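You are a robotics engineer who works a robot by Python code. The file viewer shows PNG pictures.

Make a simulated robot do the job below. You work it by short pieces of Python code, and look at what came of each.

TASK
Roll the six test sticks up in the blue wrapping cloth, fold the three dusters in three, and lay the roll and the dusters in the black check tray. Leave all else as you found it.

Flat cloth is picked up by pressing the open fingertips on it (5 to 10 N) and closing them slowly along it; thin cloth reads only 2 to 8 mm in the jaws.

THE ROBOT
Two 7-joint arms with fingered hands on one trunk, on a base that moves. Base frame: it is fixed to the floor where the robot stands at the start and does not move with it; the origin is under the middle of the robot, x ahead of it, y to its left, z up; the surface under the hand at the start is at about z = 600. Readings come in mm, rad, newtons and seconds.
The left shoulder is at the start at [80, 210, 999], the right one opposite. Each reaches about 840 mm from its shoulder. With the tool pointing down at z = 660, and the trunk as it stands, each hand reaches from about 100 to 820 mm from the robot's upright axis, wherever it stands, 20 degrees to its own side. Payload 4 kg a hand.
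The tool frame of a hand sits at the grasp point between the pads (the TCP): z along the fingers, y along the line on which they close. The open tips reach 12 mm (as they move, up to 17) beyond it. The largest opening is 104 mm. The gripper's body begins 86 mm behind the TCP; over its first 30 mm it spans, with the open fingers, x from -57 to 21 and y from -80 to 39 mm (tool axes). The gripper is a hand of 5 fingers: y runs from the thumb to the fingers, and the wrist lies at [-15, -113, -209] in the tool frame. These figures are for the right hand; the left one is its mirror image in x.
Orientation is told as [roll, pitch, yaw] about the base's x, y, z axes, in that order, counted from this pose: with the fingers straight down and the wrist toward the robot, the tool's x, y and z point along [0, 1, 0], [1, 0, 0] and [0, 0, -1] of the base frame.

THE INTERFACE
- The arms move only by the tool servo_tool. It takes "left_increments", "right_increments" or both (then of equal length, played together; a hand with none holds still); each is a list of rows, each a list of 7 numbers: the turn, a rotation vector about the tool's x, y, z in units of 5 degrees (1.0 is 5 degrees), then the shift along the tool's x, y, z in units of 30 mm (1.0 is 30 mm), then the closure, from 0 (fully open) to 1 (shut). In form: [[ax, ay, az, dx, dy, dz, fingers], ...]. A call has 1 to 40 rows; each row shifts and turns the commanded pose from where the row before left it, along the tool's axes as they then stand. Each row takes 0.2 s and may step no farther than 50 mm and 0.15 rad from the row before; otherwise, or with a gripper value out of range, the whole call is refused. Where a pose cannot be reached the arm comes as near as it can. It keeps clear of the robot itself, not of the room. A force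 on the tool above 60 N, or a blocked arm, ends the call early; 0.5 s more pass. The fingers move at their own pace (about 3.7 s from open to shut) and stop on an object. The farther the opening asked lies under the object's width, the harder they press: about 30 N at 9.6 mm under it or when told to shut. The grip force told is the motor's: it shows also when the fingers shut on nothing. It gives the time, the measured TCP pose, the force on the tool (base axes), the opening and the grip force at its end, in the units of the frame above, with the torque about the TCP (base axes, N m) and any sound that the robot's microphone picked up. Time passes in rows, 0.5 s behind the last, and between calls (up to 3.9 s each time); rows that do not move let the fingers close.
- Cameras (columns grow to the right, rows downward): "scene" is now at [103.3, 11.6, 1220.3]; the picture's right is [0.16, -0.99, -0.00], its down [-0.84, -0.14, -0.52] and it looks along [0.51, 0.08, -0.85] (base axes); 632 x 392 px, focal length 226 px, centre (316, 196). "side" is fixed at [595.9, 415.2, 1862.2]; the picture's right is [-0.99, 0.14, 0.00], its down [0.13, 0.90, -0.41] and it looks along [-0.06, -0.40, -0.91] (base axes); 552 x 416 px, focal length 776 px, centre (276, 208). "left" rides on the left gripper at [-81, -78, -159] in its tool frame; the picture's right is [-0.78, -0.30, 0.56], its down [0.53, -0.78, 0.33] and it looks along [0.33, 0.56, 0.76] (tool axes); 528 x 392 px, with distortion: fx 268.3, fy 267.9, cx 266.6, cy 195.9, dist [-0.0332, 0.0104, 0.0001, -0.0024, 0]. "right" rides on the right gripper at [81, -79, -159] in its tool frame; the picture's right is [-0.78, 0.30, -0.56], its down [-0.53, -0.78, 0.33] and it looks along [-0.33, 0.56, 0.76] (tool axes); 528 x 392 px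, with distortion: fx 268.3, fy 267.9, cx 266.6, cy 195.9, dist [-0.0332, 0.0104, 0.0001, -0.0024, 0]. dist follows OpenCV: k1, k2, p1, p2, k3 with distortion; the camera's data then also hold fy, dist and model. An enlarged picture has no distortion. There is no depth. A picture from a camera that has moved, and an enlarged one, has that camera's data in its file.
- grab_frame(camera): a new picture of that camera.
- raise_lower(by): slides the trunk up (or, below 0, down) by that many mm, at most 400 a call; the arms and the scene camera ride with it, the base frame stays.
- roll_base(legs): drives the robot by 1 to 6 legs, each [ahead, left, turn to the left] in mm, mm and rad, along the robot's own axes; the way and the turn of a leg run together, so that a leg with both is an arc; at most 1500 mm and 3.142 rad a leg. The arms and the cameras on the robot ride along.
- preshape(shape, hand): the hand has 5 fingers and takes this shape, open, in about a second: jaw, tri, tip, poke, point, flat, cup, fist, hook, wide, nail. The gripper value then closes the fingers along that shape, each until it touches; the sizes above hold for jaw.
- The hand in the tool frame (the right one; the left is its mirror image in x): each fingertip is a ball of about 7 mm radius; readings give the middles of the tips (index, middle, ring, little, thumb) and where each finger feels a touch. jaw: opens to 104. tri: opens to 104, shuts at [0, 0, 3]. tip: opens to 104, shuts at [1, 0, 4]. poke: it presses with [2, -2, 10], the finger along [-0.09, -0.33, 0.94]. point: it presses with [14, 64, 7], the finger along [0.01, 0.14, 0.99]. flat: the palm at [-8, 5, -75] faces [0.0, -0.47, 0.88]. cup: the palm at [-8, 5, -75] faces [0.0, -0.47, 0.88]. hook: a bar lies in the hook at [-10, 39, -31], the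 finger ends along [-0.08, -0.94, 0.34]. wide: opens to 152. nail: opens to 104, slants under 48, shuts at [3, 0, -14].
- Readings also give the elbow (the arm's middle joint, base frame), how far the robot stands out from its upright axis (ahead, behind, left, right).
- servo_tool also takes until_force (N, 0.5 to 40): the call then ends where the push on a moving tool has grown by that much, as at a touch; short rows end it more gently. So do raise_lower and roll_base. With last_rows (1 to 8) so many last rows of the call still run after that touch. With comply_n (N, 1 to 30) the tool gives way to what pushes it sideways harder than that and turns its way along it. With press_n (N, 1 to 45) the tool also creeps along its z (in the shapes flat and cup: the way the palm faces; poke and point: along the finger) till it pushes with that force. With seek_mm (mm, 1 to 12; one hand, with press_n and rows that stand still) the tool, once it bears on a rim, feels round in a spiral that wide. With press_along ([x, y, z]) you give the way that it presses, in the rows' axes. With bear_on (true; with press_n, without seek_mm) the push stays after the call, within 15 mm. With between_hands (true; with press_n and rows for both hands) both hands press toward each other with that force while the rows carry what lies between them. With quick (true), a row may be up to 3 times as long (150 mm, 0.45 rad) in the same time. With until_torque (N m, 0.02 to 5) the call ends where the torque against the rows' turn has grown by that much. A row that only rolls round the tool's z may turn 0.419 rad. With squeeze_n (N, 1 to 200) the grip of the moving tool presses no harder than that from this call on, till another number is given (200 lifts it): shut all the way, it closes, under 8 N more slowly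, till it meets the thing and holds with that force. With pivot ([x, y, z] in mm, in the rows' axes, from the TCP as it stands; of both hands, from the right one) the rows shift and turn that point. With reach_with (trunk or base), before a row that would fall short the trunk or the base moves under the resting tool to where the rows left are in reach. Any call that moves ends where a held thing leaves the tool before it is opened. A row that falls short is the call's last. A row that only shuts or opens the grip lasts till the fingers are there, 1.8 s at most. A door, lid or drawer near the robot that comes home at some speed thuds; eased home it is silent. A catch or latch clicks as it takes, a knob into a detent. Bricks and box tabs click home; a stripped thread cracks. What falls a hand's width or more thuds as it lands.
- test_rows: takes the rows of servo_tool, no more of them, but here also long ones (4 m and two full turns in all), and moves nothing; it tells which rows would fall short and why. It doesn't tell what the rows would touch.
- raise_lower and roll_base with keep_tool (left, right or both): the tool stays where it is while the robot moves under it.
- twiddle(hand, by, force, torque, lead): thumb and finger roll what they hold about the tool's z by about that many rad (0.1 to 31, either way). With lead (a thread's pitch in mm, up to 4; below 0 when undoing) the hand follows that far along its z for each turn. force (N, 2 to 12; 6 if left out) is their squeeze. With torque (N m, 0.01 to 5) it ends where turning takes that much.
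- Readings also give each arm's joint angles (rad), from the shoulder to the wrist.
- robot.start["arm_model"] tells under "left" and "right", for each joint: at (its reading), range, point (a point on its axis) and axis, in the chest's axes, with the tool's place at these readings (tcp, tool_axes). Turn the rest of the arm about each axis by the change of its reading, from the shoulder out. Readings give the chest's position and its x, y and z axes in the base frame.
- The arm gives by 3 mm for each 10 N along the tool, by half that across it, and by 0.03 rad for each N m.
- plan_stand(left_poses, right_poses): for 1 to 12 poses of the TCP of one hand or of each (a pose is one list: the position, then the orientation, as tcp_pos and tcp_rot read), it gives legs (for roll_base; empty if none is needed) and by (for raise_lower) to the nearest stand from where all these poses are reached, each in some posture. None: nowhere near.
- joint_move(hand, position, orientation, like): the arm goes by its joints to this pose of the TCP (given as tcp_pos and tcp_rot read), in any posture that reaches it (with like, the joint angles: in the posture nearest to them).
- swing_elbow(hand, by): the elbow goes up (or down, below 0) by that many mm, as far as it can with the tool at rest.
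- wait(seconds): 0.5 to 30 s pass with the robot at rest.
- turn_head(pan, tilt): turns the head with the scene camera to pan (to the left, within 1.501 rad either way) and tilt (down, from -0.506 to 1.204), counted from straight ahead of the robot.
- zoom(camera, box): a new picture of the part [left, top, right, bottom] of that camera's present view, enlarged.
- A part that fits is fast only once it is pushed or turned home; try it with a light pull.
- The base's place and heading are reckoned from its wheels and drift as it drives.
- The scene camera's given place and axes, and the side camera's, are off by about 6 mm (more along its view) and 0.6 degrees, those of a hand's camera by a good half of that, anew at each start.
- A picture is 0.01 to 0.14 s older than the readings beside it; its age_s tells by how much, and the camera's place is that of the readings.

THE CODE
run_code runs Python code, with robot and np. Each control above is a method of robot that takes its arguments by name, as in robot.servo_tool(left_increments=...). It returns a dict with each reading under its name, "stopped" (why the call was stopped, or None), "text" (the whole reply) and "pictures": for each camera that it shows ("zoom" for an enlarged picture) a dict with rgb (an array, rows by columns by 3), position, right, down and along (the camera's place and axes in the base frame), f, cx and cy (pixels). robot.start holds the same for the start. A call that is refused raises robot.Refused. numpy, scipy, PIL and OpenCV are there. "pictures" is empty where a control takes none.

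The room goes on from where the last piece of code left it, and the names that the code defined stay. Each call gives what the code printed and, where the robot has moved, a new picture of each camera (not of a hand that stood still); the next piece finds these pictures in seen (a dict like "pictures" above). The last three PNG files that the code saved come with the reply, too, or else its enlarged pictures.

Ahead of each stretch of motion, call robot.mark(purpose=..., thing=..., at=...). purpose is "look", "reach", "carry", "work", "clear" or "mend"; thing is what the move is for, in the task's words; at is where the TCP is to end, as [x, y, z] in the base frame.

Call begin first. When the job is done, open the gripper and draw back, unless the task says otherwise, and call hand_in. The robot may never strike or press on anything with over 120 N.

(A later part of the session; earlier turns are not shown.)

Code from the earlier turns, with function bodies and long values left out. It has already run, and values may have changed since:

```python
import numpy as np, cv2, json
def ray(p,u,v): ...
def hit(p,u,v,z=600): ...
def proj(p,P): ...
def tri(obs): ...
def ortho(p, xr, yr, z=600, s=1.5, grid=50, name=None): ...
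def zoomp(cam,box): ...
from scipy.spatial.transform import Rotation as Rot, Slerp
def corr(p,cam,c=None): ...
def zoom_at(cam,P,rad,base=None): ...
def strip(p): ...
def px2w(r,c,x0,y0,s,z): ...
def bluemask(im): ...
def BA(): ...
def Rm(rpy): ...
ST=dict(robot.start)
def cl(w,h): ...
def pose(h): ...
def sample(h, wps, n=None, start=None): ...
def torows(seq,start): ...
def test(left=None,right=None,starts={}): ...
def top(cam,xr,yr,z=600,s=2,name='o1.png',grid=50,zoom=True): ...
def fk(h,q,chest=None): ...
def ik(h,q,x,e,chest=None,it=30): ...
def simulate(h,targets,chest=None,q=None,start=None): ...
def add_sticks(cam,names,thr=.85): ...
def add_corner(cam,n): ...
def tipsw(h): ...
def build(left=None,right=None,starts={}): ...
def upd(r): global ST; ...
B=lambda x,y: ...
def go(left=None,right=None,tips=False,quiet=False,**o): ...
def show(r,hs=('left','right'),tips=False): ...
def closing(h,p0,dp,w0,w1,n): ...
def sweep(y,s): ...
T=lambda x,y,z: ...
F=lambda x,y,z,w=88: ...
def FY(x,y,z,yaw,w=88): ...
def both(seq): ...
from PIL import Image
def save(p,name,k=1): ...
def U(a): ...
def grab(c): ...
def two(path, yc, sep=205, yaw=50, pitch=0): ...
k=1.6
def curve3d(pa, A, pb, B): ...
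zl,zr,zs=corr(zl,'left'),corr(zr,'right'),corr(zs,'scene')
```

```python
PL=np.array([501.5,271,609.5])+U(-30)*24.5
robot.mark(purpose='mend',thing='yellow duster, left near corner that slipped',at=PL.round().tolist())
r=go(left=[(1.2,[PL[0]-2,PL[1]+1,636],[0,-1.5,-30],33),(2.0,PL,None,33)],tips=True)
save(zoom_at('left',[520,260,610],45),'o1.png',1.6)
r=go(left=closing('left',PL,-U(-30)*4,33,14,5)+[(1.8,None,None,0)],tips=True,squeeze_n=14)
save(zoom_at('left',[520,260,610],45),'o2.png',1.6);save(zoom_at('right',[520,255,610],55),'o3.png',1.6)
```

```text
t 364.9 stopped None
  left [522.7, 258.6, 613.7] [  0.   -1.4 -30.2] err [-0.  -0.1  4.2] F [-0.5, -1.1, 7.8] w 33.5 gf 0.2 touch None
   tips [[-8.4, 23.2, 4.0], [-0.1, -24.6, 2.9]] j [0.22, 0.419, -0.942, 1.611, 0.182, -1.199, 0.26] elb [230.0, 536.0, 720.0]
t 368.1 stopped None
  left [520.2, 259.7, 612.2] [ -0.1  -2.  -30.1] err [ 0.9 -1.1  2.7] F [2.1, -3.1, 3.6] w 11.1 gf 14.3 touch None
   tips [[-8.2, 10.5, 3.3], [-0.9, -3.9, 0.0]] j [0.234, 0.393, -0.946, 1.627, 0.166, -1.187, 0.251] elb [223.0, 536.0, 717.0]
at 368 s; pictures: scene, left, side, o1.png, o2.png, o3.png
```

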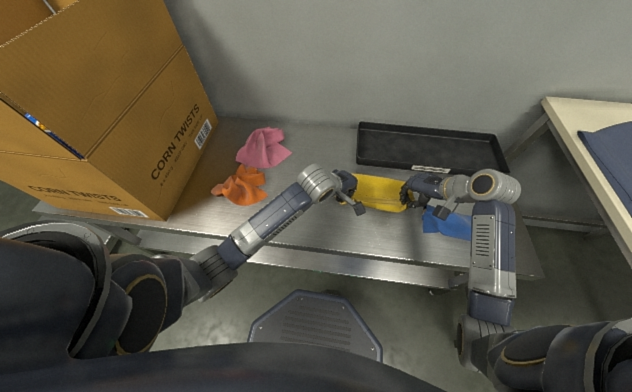

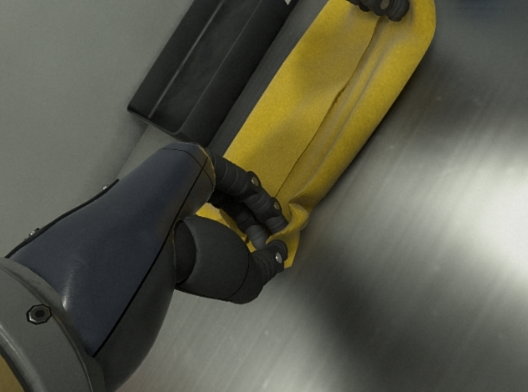

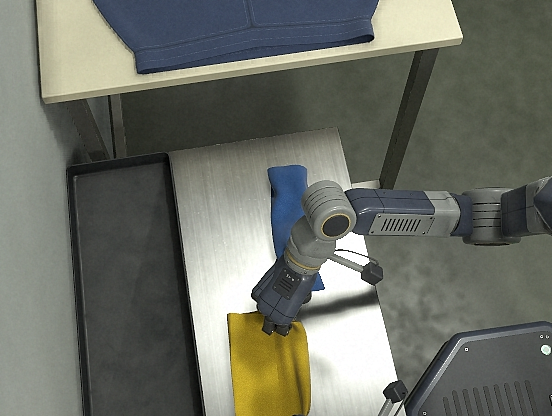

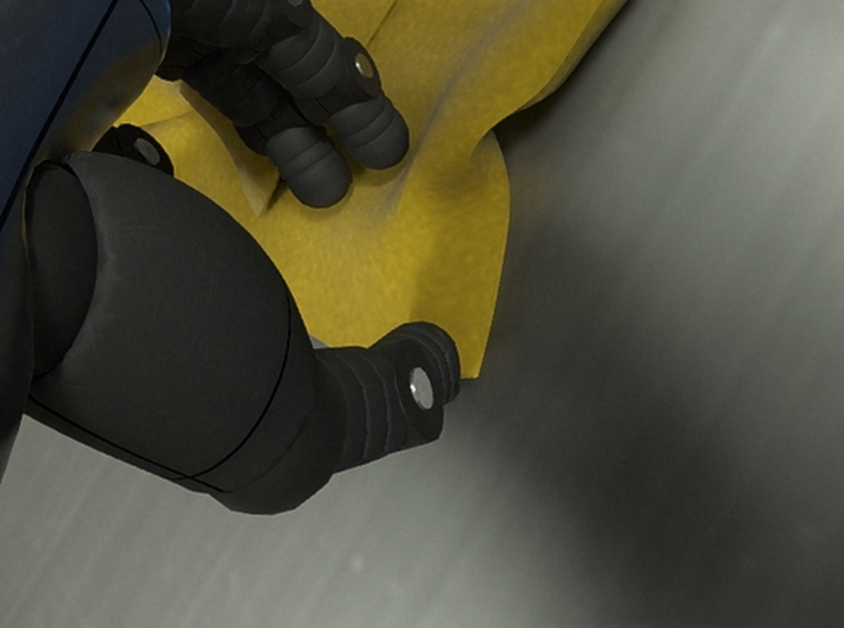

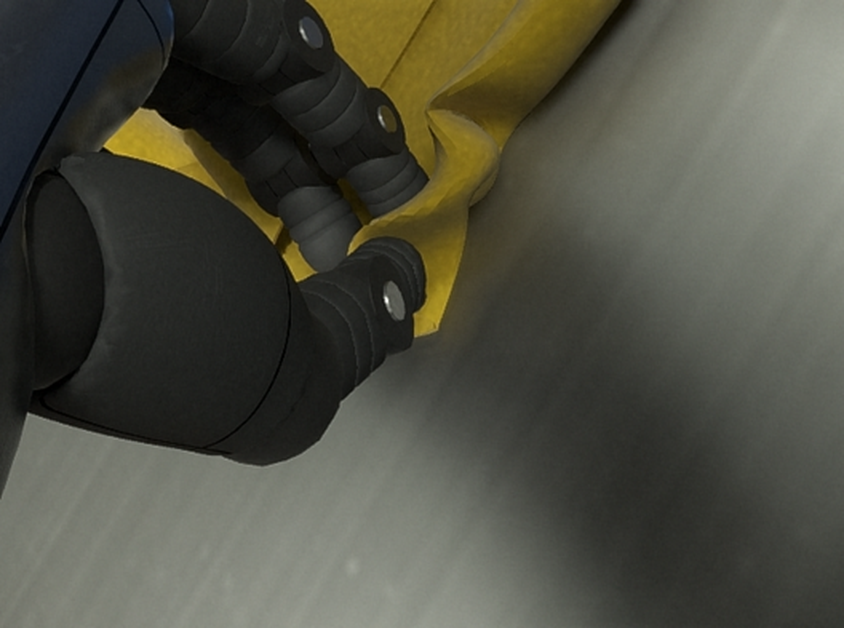

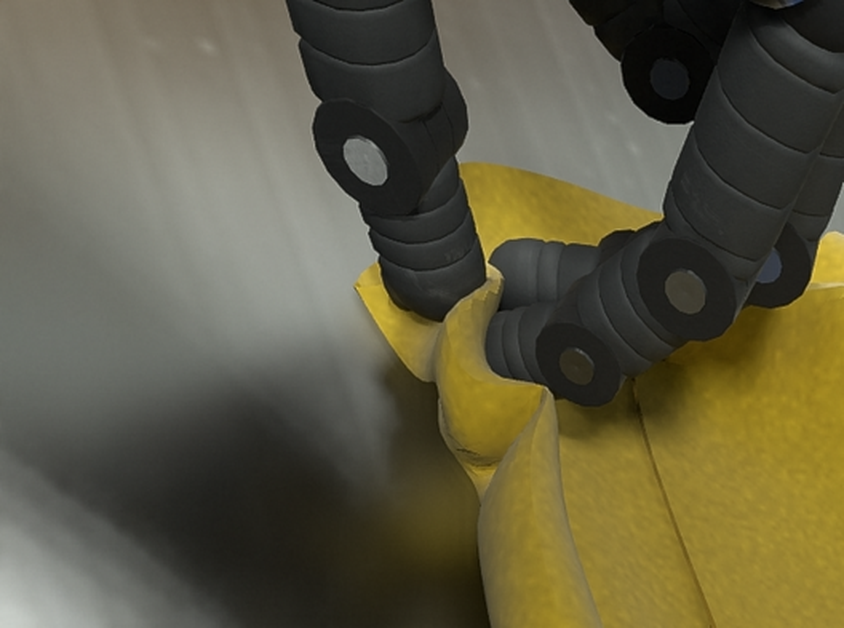

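```python
robot.mark(purpose='work',thing='yellow duster, second fold',at=[530,168,664])
r=go(left=[(0.8,[515,265,638],[0,0,-38],0),(1.6,[528,271,664],[0,0,-45])],right=[(0.8,[520,66,645],None,0),(1.6,[530,66,664],[0,0,45])],tips=True)
q2=top('scene',(440,750),(0,380),z=602,s=2.5,name='o1.png')
```

```text
t 370.0 stopped None
  left [527.6, 269.5, 664.1] [  0.1  -0.3 -45. ] err [-0.4 -1.5  0.1] F [0.8, -3.7, -0.3] w 5.7 gf 14.7 touch None
   tips [[-9.0, 9.9, 3.1], [-1.0, -3.1, 1.0]] j [0.271, 0.559, -0.899, 1.653, 0.492, -1.328, -0.038] elb [264.0, 550.0, 738.0]
  right [529.6, 67.0, 663.9] [ 0.   0.  45.1] err [-0.4  1.  -0.1] F [-2.0, 3.7, -0.9] w 6.5 gf 14.6 touch None
   tips [[8.5, 10.4, 4.4], [0.8, -5.7, 1.1]] j [0.927, 0.511, -0.848, 1.688, 0.841, -1.508, -0.665] elb [195.0, -42.0, 731.0]
at 370 s; pictures: scene, right, left, side, o1.png
```

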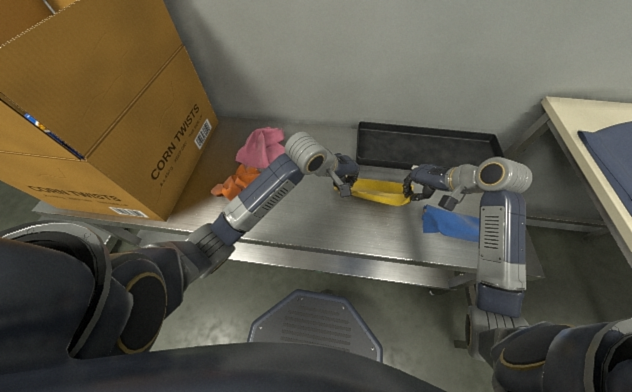

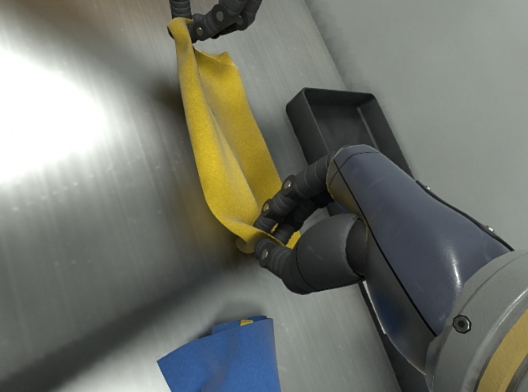

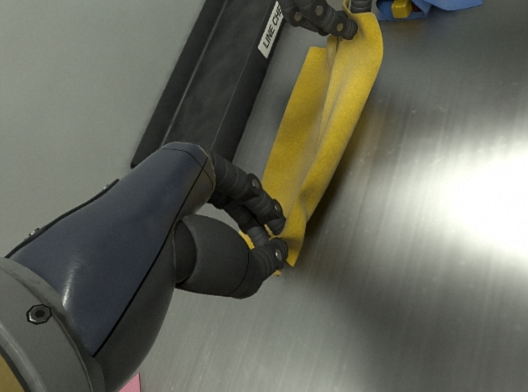

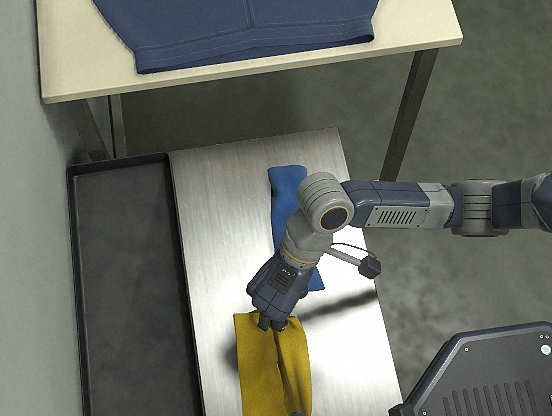

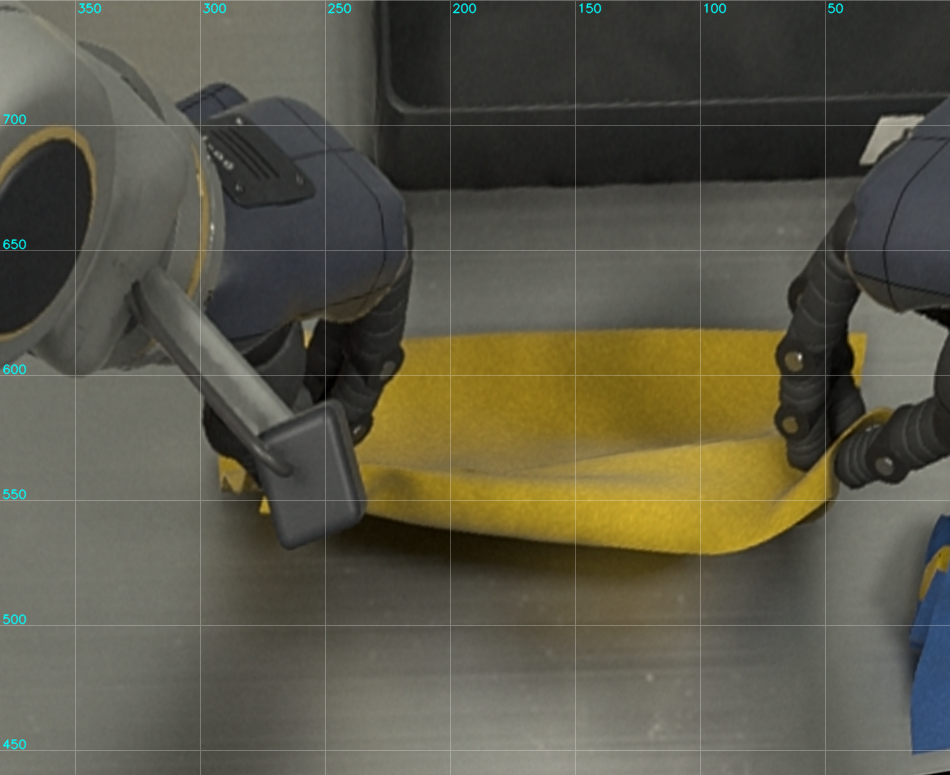

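```python
q2=top('side',(460,660),(10,230),z=610,s=4,name='o1.png',grid=20)
save(zoom_at('right',[545,170,630],110),'o2.png',1.6)
save(zoom_at('left',[545,170,630],110),'o3.png',1.6)
```

```text
at 370 s; pictures: o1.png, o2.png, o3.png
```

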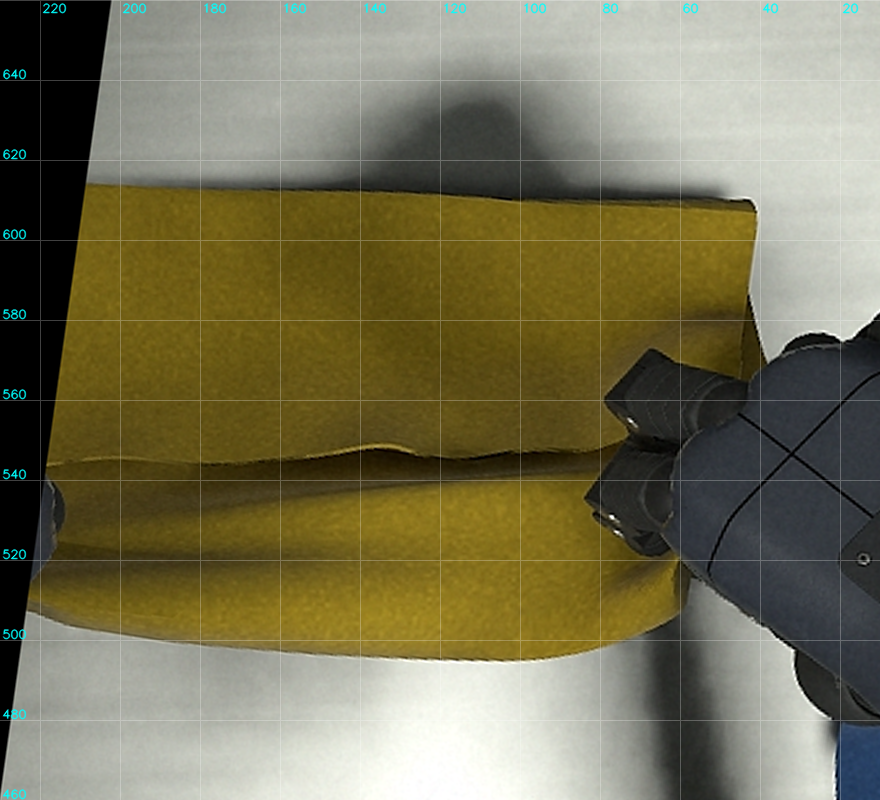

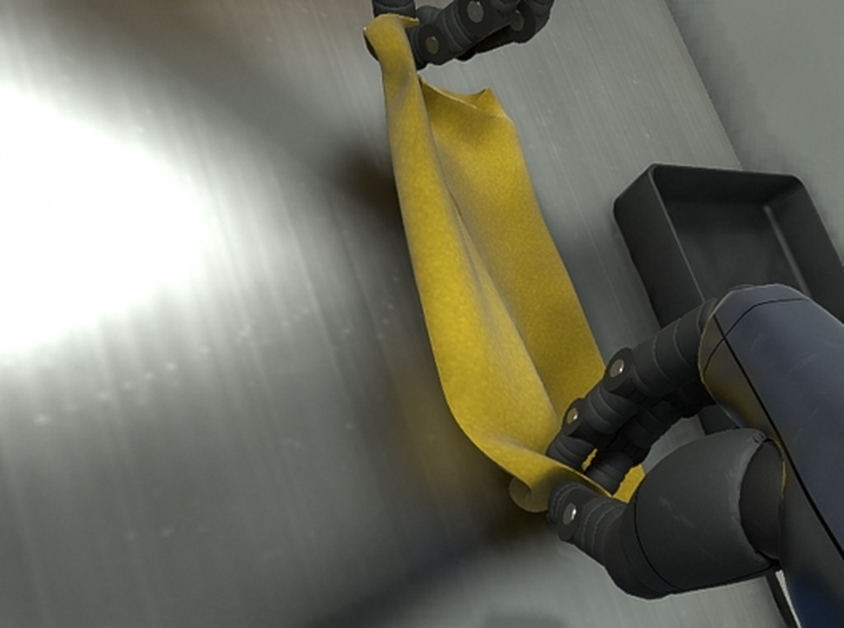

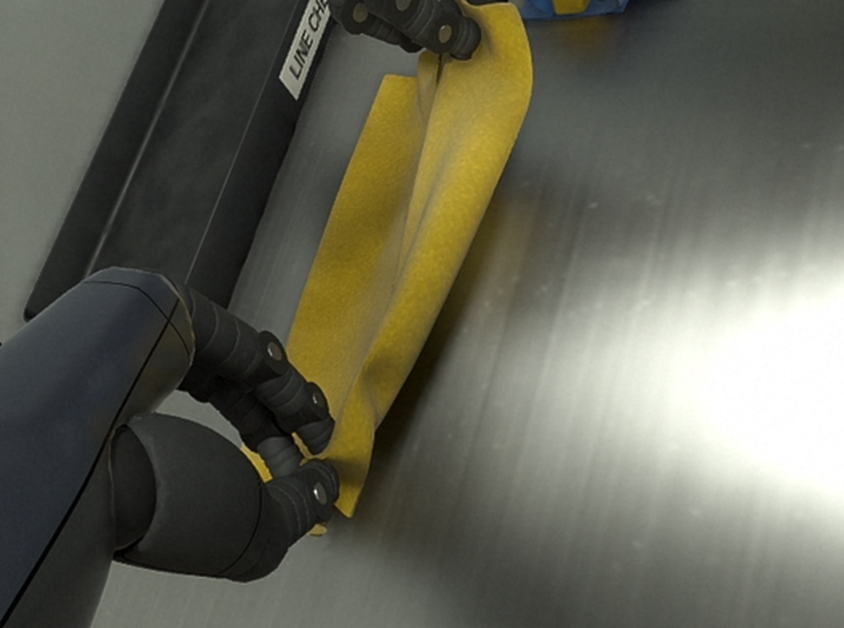

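```python
def tilt(yaw,th,roll=0):
    R=Rot.from_euler('y',th,degrees=True)*Rot.from_euler('xyz',[roll,0,yaw],degrees=True)
    return R.as_euler('xyz',degrees=True)
for th in (45,55,65):
    print(th,tilt(-45,th).round(1))
    simulate('left',[([550,268,660],tilt(-45,th/2)),([570,265,634],tilt(-45,th))])
    simulate('right',[([550,68,660],tilt(45,th/2)),([570,70,634],tilt(45,th))])
print(ST['left_fingertips'])
```

```text
45 [-35.3  30.  -54.7]
[550, 268, 660] [-16.32494994  15.6998574  -47.2657904 ] err 0.000 elbow [337. 531. 788.] wrist [566. 359. 880.] q [ 0.11  0.84 -0.75  1.18  0.86 -1.49 -0.06]
[570, 265, 634] [-35.26438968  30.         -54.73561032] err 0.000 elbow [391. 468. 861.] wrist [669. 356. 831.] q [-0.15  1.15 -0.64  0.33  1.1  -1.54 -0.31]
[550, 68, 660] [16.32494994 15.6998574  47.2657904 ] err 0.000 elbow [284. -67. 786.] wrist [566. -23. 880.] q [ 0.66  0.83 -0.8   1.23  1.01 -1.67 -0.5 ]
[570, 70, 634] [35.26438968 30.         54.73561032] err 0.000 elbow [369. -25. 853.] wrist [669. -21. 831.] q [ 0.34  1.11 -0.78  0.44  1.13 -1.74 -0.63]
55 [-45.3  35.4 -60.2]
[550, 268, 660] [-20.20848417  19.05681481 -48.42662694] err 0.000 elbow [347. 525. 798.] wrist [585. 359. 878.] q [ 0.07  0.89 -0.73  1.08  0.92 -1.53 -0.07]
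[570, 265, 634] [-45.28088561  35.39626014 -60.16243352] err 0.062 elbow [400. 449. 886.] wrist [680. 362. 820.] q [-0.21  1.24 -0.69  0.08  1.22 -1.59 -0.37]
[550, 68, 660] [20.20848417 19.05681481 48.42662694] err 0.000 elbow [298. -65. 797.] wrist [585. -23. 878.] q [ 0.62  0.88 -0.8   1.13  1.04 -1.71 -0.49]
[570, 70, 634] [45.28088561 35.39626014 60.16243352] err 0.041 elbow [396.   7. 888.] wrist [688. -19. 817.] q [ 0.19  1.24 -0.83  0.07  1.19 -1.77 -0.72]
65 [-56.6  39.9 -67.1]
[550, 268, 660] [-24.25045477  22.32923506 -49.85600289] err 0.000 elbow [357. 518. 808.] wrist [604. 359. 874.] q [ 0.04  0.93 -0.71  0.97  0.98 -1.56 -0.09]
[570, 265, 634] [-56.59680127  39.85570743 -67.09019287] err 0.164 elbow [403. 475. 884.] wrist [675. 372. 811.] q [-0.14  1.21 -1.12  0.18  1.67 -1.65 -0.26]
[550, 68, 660] [24.25045477 22.32923506 49.85600289] err 0.000 elbow [313. -62. 808.] wrist [604. -23. 874.] q [ 0.57  0.93 -0.79  1.02  1.07 -1.75 -0.48]
[570, 70, 634] [56.59680127 39.85570743 67.09019287] err 0.140 elbow [394.  -2. 889.] wrist [684. -16. 810.] q [ 0.22  1.22 -1.13  0.11  1.49 -1.85 -0.63]
[[-9.0, 9.9, 3.1], [9.4, 7.5, 2.6], [24.7, -4.2, -65.7], [36.7, -4.9, -70.5], [-1.0, -3.1, 1.0]]
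at 370 s; pictures: none, as the robot has not moved
```

```python
robot.mark(purpose='work',thing='yellow duster, second fold',at=[572,168,637])
r=go(left=[(1.0,[552,268,660],tilt(-45,22),0),(2.2,[572,263,637],tilt(-45,42))],right=[(1.0,[552,68,660],tilt(45,22),0),(2.2,[572,70,637],tilt(45,42))],tips=True)
q2=top('side',(460,660),(10,230),z=610,s=4,name='o1.png',grid=20)
save(zoom_at('scene',[560,170,620],130),'o2.png',1.6)
save(zoom_at('left',[560,170,620],110),'o3.png',1.6)
```

```text
t 372.6 stopped None
  left [572.7, 262.9, 637.2] [-32.6  28.3 -53.6] err [ 0.7 -0.1  0.2] F [1.4, 0.4, 0.5] w 5.7 gf 14.0 touch None
   tips [[-8.2, 8.4, 2.2], [-1.0, -3.1, 1.0]] j [-0.108, 1.1, -0.66, 0.476, 1.077, -1.538, -0.257] elb [385.0, 480.0, 849.0]
  right [572.8, 70.0, 637.3] [32.2 28.  53.2] err [0.8 0.  0.3] F [-0.2, -2.0, -0.4] w 5.7 gf 14.0 touch None
   tips [[8.6, 9.5, 4.3], [1.1, -6.4, 1.7]] j [0.389, 1.066, -0.761, 0.59, 1.096, -1.735, -0.588] elb [356.0, -34.0, 841.0]
at 373 s; pictures: scene, right, left, side, o1.png, o2.png, o3.png
```

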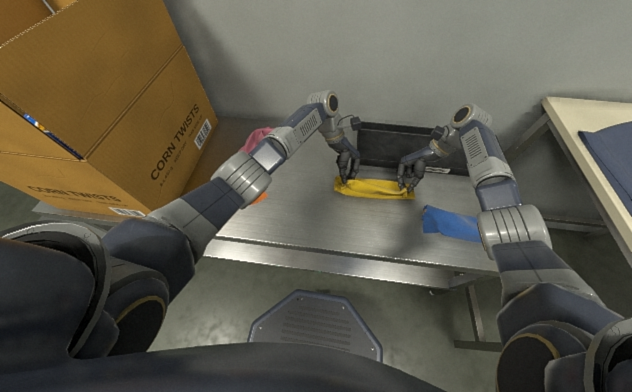

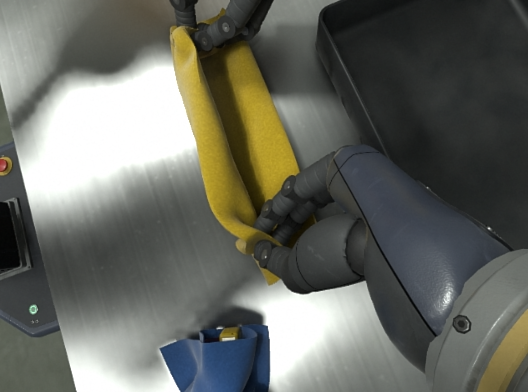

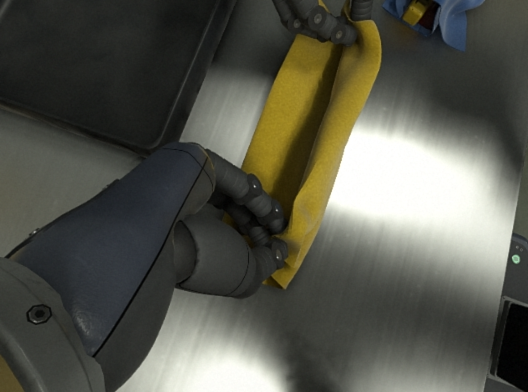

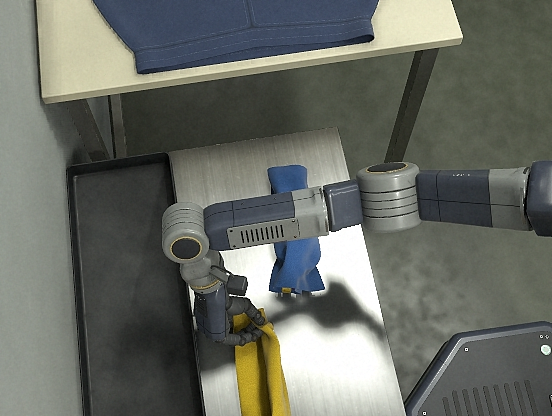

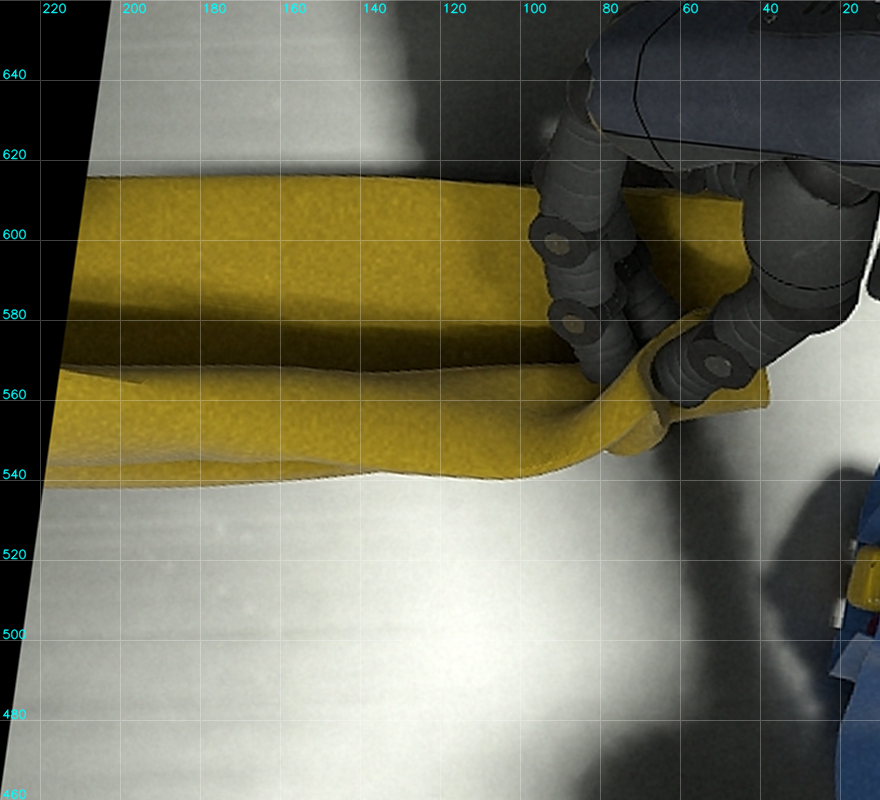

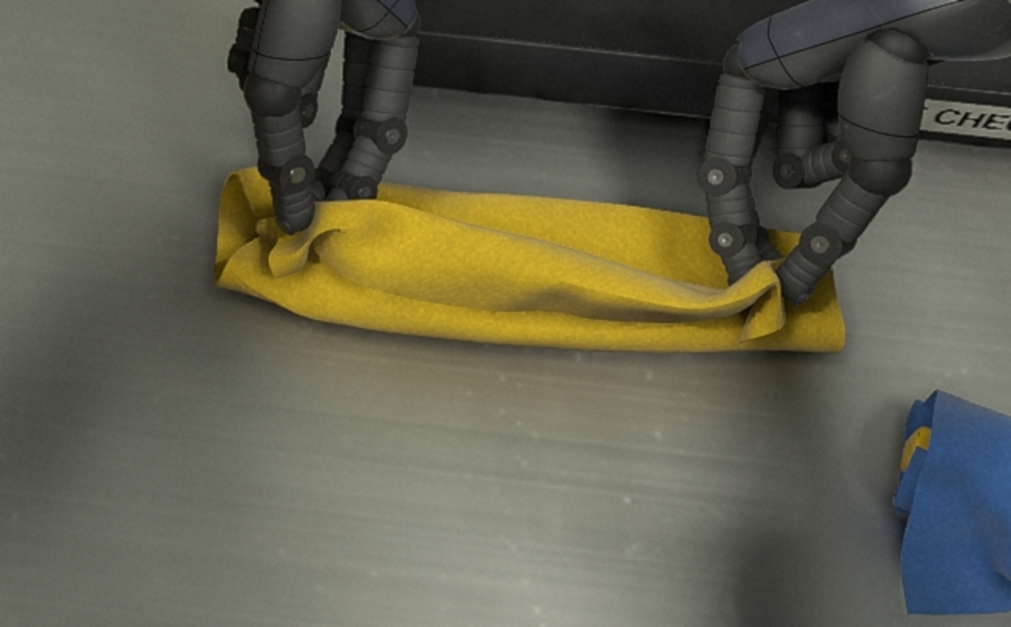

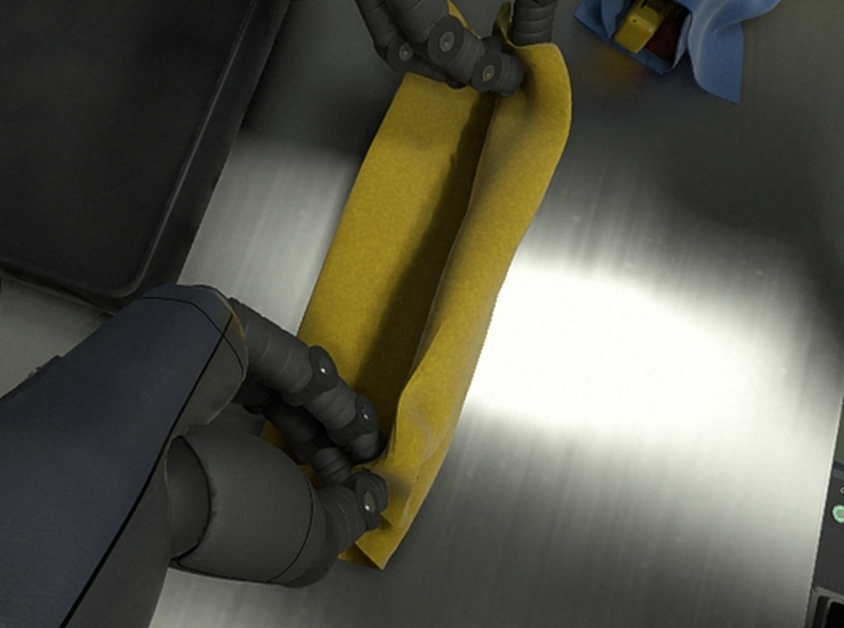

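```python
robot.mark(purpose='clear',thing='yellow duster, second flap',at=[590,168,690])
r=go(left=[(0.6,[583,264,633],None,0),(1.4,[585,264,636],None,20),(2.0,[596,268,655],tilt(-45,36),24),(3.0,[590,280,700],tilt(-45,10),24)],
     right=[(0.6,[583,69,633],None,0),(1.4,[585,69,636],None,20),(2.0,[596,66,655],tilt(45,36),24),(3.0,[590,60,700],tilt(45,10),24)])
q2=top('side',(460,660),(10,230),z=610,s=4,name='o1.png',grid=20)
save(zoom_at('scene',[560,170,620],130),'o2.png',1.6)
save(zoom_at('left',[560,170,620],110),'o3.png',1.6)
```

```text
t 377.3 stopped None
  left [590.5, 279.9, 700.6] [ -7.2   7.  -45.5] err [ 0.5 -0.1  0.6] F [2.0, -1.5, 0.1] w 23.5 gf 0.1 touch None
  right [589.6, 60.4, 700.8] [ 6.9  7.  45.5] err [-0.4  0.4  0.8] F [-0.6, -1.4, -1.5] w 22.7 gf 0.1 touch None
at 377 s; pictures: scene, right, left, side, o1.png, o2.png, o3.png
```

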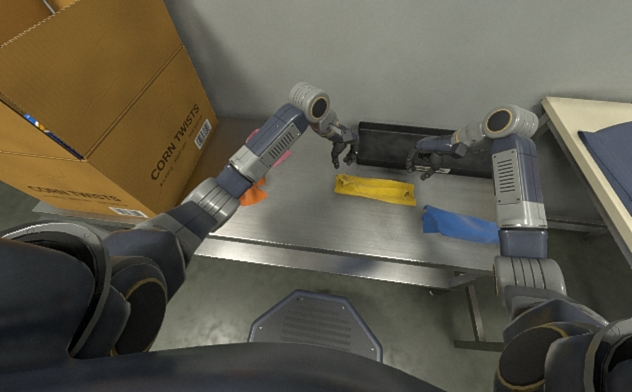

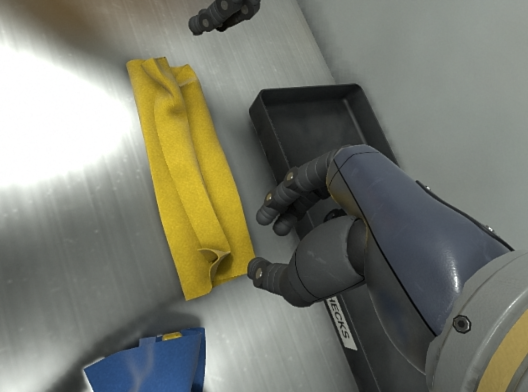

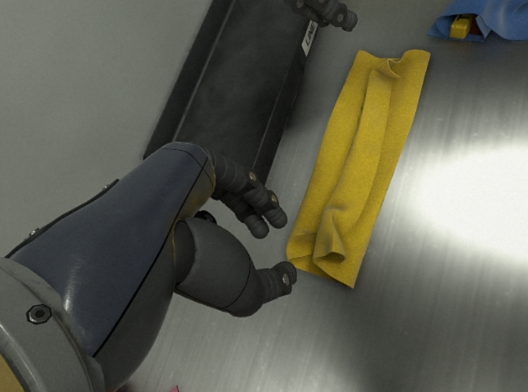

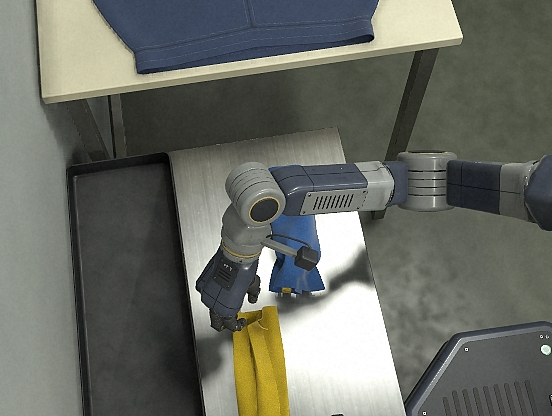

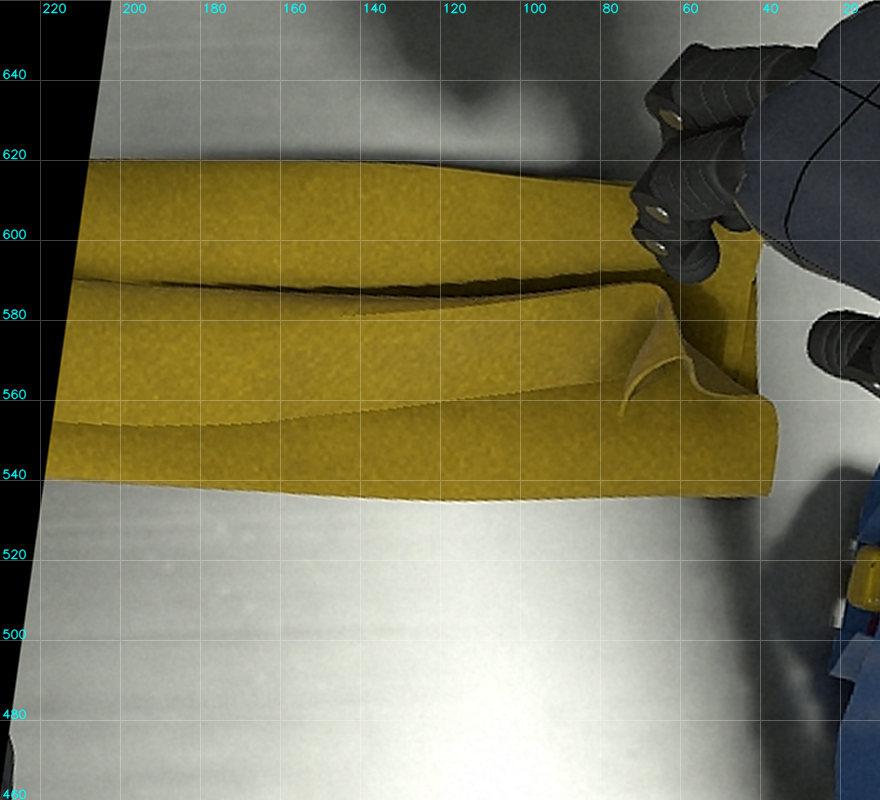

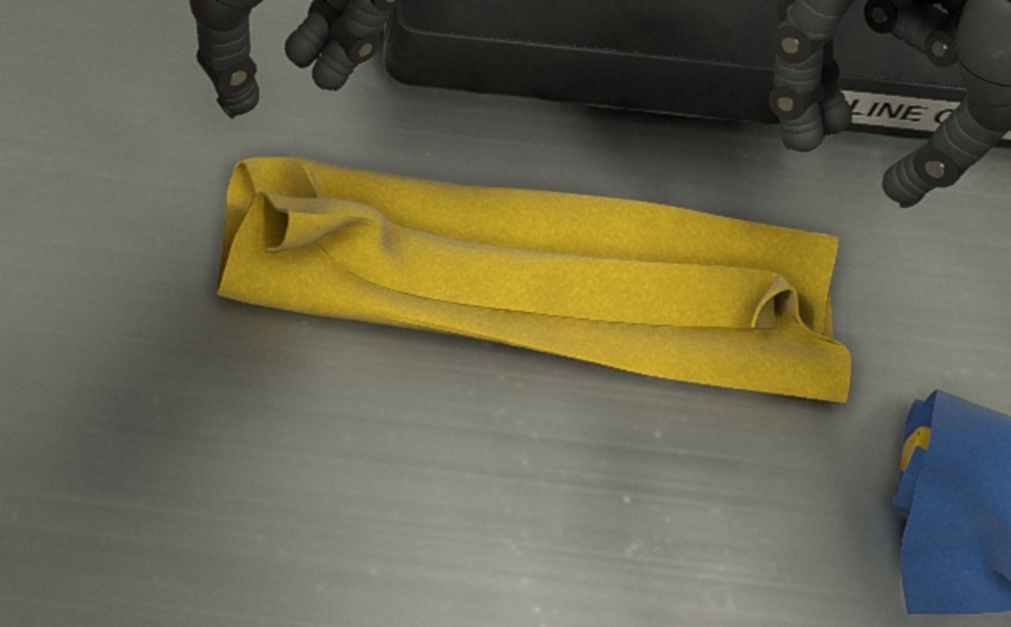

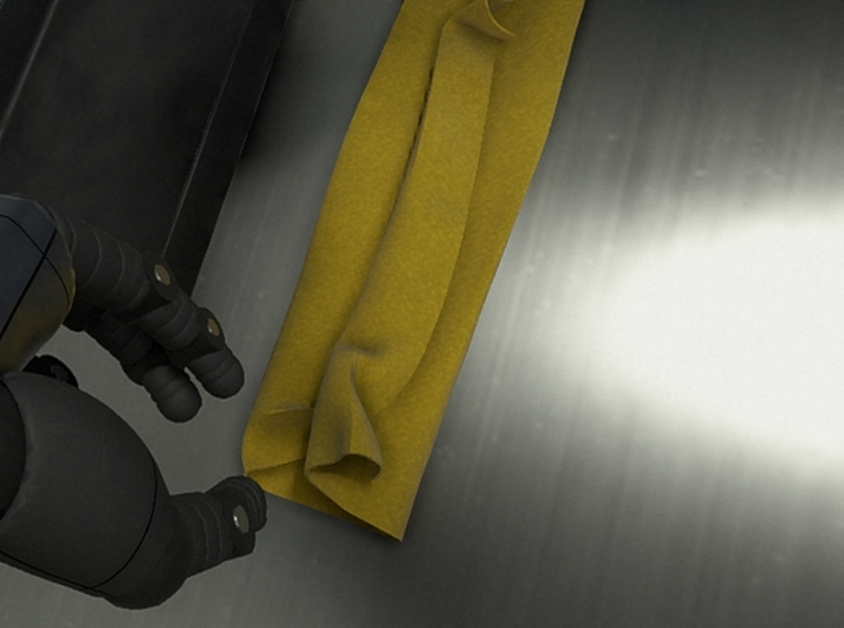

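```python
def sheet(items,name,cols=3,k=1):
    ims=[np.array(Image.fromarray(p['rgb']).resize((int(528*k),int(392*k)),Image.LANCZOS)) if p['rgb'].shape[1]==528 else None for p in items]
    H=max(p['rgb'].shape[0] for p in items);W=max(p['rgb'].shape[1] for p in items)
    rows=(len(items)+cols-1)//cols; a=np.zeros((rows*420,cols*640,3),np.uint8)
    for i,p in enumerate(items):
        h,w=p['rgb'].shape[:2]; a[i//cols*420:i//cols*420+h,i%cols*640:i%cols*640+w]=p['rgb']
    Image.fromarray(a).save(name)
def views(P,rad,cams,name,cols=2):
    Z=[zoom_at(c,P,rad) for c in cams]; sheet(Z,name,cols); return [corr(z,c) for z,c in zip(Z,cams)]
def T(Z,pts,cols=2):
    obs=[(Z[int(v//420)*cols+int(u//640)],u%640,v%420) for u,v in pts]
    X,e=tri(obs); print(X.round(1),np.round(e,1)); return X
ZR=views([572,62,615],32,['right','left','scene','side'],'o1.png')
ZL=views([572,265,615],32,['right','left','scene'],'o2.png')
```

```text
at 377 s; pictures: o1.png, o2.png
```

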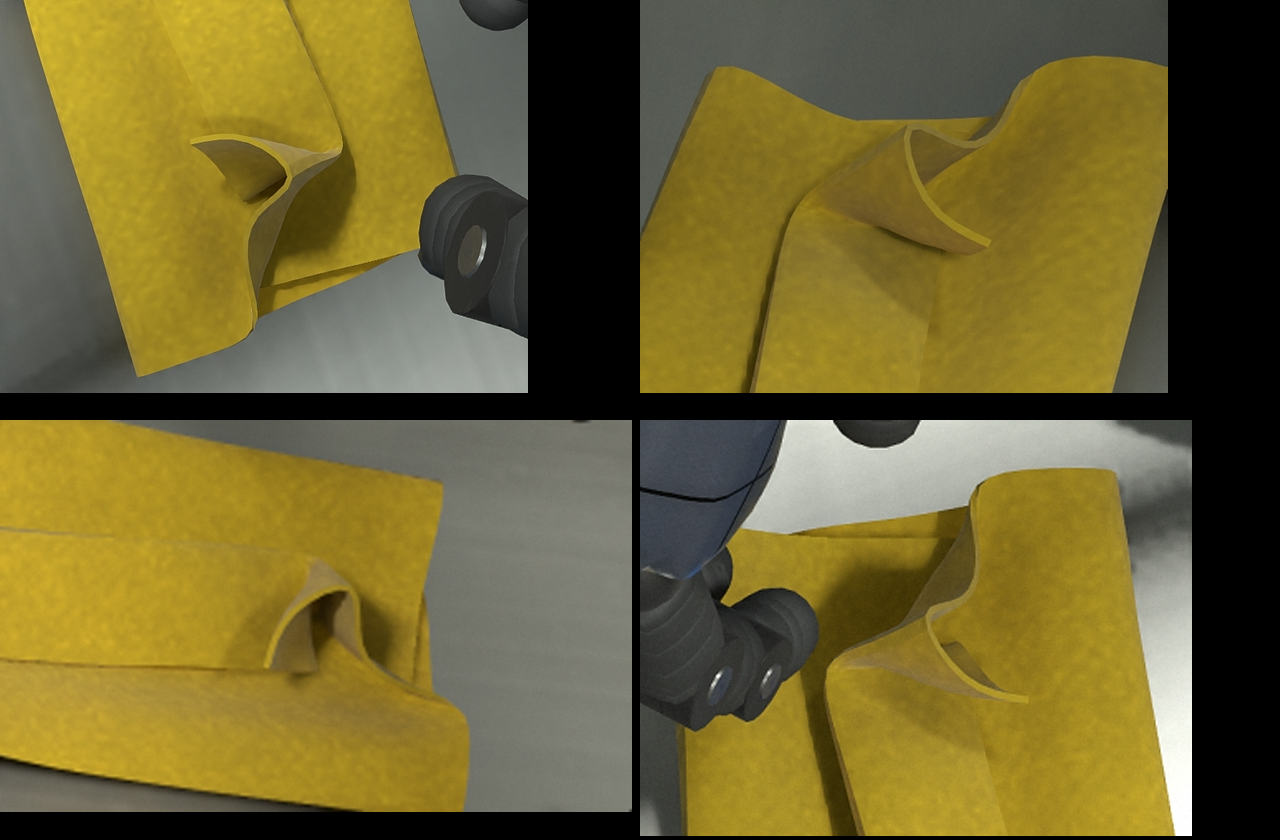

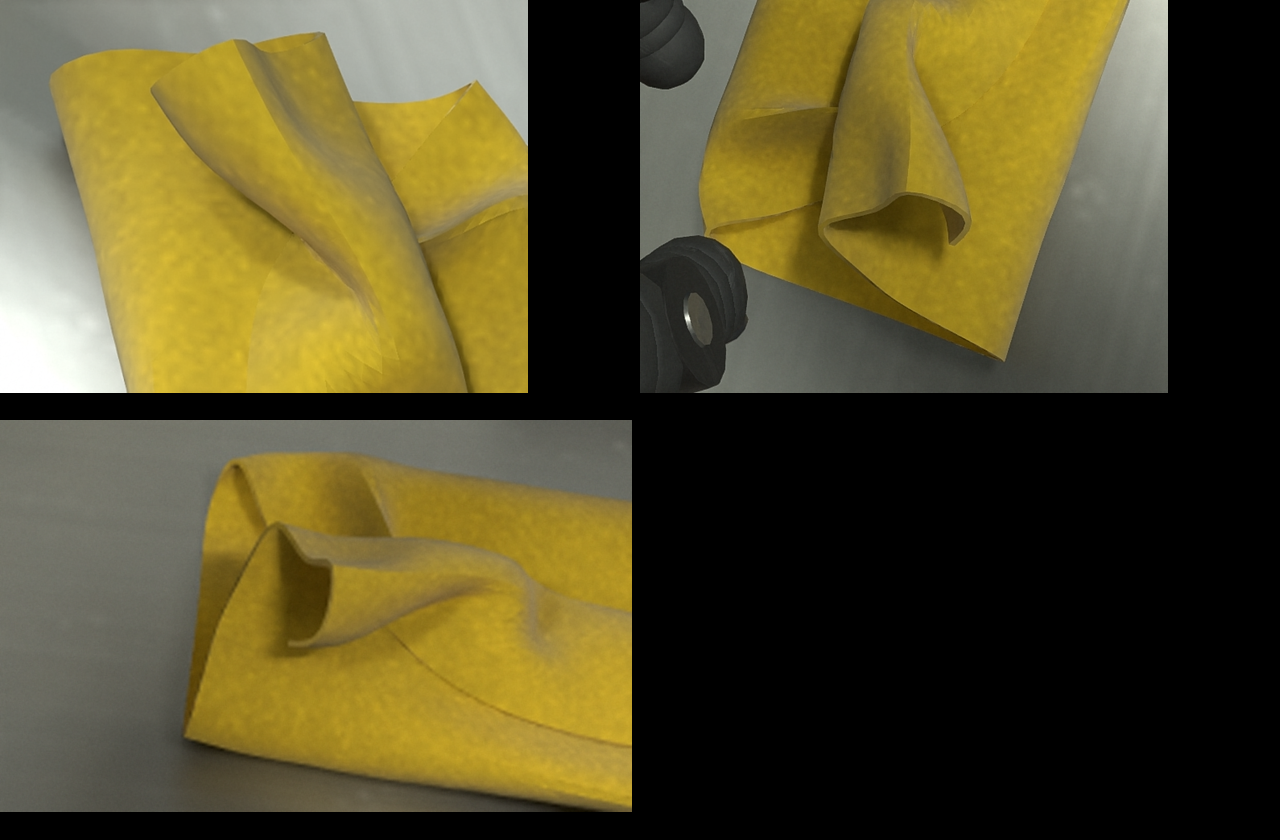

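```python
print('R tip',end=' ');T(ZR,[(191,141),(991,243),(268,666)])
print('R crest',end=' ');T(ZR,[(289,177),(909,128),(345,590)])
print('R apex',end=' ');T(ZR,[(341,152),(805,203),(314,559)])
print('R foot',end=' ');T(ZR,[(245,202),(315,672)])
print('R near fold end',end=' ');T(ZR,[(138,376),(467,715)])
print('L tip',end=' ');T(ZL,[(953,244),(288,644)])
print('L crest',end=' ');T(ZL,[(237,40),(905,193),(330,563)])
print('L J',end=' ');T(ZL,[(323,33),(823,228),(277,524)])
print('L back',end=' ');T(ZL,[(152,88),(969,220),(305,645)])
print('L buckle',end=' ');T(ZL,[(362,298),(912,40),(495,586)])
print('L near fold end',end=' ');T(ZL,[(52,76),(1004,360),(186,737)])
print('L far',end=' ');T(ZL,[(474,82),(706,234),(233,463)])
```

```text
R tip [555.7  75.3 620.9] [1.  1.1 0.7]
R crest [570.5  62.  629.4] [0.8 0.5 0.2]
R apex [587.1  62.9 614.8] [1.  1.  0.7]
R foot [567.   59.8 605. ] [0.5 0.5]
R near fold end [533.7  42.5 643.3] [4.3 4.3]
L tip [555.3 272.8 628.2] [0.4 0.4]
L crest [563.8 267.2 645.2] [0.7 0.9 0.4]
L J [579.6 278.3 634.3] [1.  1.1 0.7]
L back [553.1 268.8 633. ] [0.8 0.7 0.8]
L buckle [574.9 235.2 629.6] [0.3 1.9 2.1]
L near fold end [543.4 290.5 609.3] [1.4 0.8 1.2]
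L far [610.1 288.7 612.3] [0.6 0.8 0.9]
at 377 s; pictures: none, as the robot has not moved
```

```python
P=np.array([553.5,128,614.0])
robot.mark(purpose='mend',thing='yellow duster, turned-back hem',at=P.tolist())
r=go(left=[(2.0,[530,420,720],[0,0,-35],36)],right=[(1.4,[556,120,662],[0,-3,8],12),(2.0,[P[0],P[1],636],[0,-3,0],12),(2.8,P,None,12)],tips=True)
save(zoom_at('right',[570,130,610],55),'o1.png',1.6)
```

```text
t 381.0 stopped None
  left [530.7, 419.7, 720.2] [ -0.1   0.1 -35.2] err [ 0.7 -0.3  0.2] F [-0.2, -1.9, -0.1] w 35.1 gf 0.1 touch None
   tips [[-8.3, 24.3, 4.5], [1.2, -25.9, 2.9]] j [0.651, 0.574, -0.826, 1.859, 0.639, -1.567, -0.162] elb [237.0, 599.0, 739.0]
  right [553.4, 128.4, 614.8] [-0.1 -3.2  0. ] err [-0.1  0.4  0.8] F [-2.1, 0.8, 1.3] w 12.7 gf 0.0 touch None
   tips [[9.1, 13.2, 4.4], [0.2, -13.7, 3.5]] j [0.696, 0.253, -0.962, 1.752, -0.002, -1.222, 0.321] elb [164.0, 22.0, 705.0]
at 381 s; pictures: scene, right, left, side, o1.png
```

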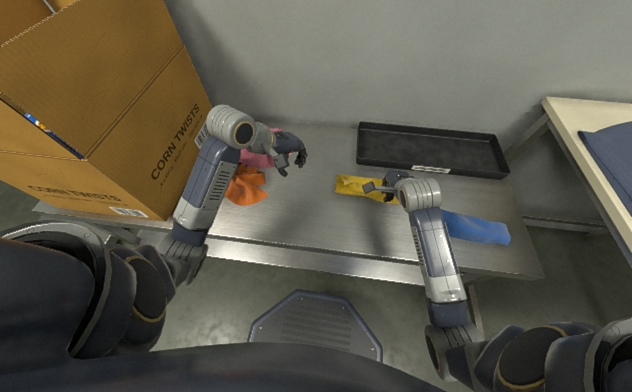

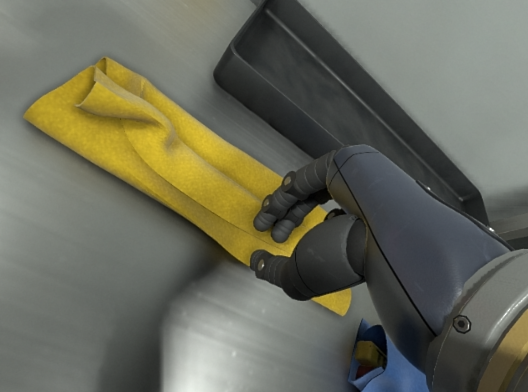

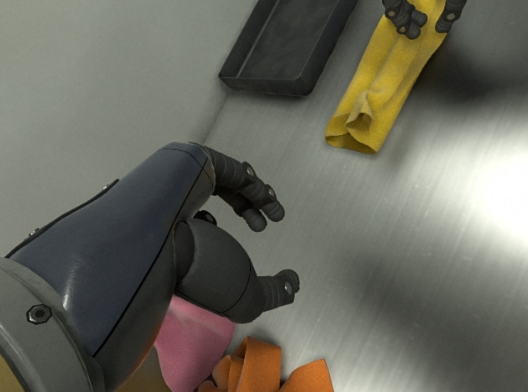

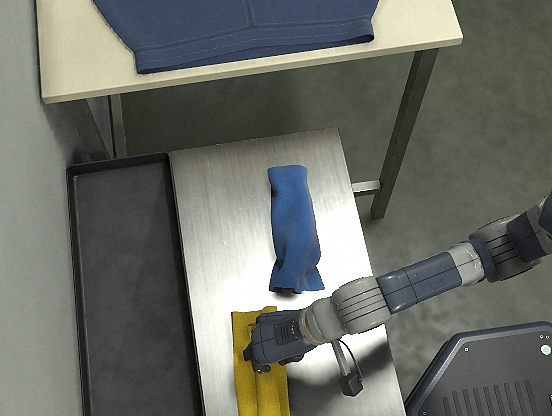

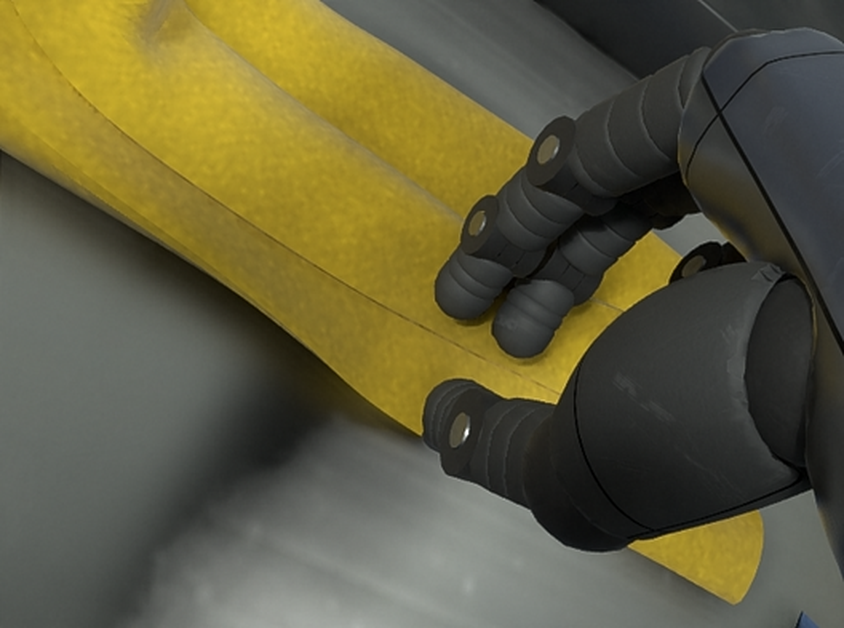

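```python
n=15
W=[(0.2,[P[0],P[1],613.0],None,12)]+[(0.2+.2*(k+1),[P[0]+30*(k+1)/n,P[1],613.0-.6*(k+1)/n],[0,-3+2*(k+1)/n,0],12+60*(k+1)/n) for k in range(n)]
r=go(right=W,tips=True)
save(zoom_at('right',[575,150,610],95),'o1.png',1.6)
save(zoom_at('left',[575,170,610],125),'o2.png',1.6)
```

```text
t 384.7 stopped None
  right [584.0, 128.4, 613.8] [ 0.  -1.5  0. ] err [0.5 0.4 1.4] F [-3.6, -1.0, 1.3] w 71.6 gf 0.0 touch None
   tips [[9.2, 42.9, 4.2], [-0.5, -43.8, 3.0]] j [0.6, 0.401, -0.925, 1.623, 0.084, -1.232, 0.387] elb [204.0, 2.0, 718.0]
at 385 s; pictures: scene, right, side, o1.png, o2.png
```

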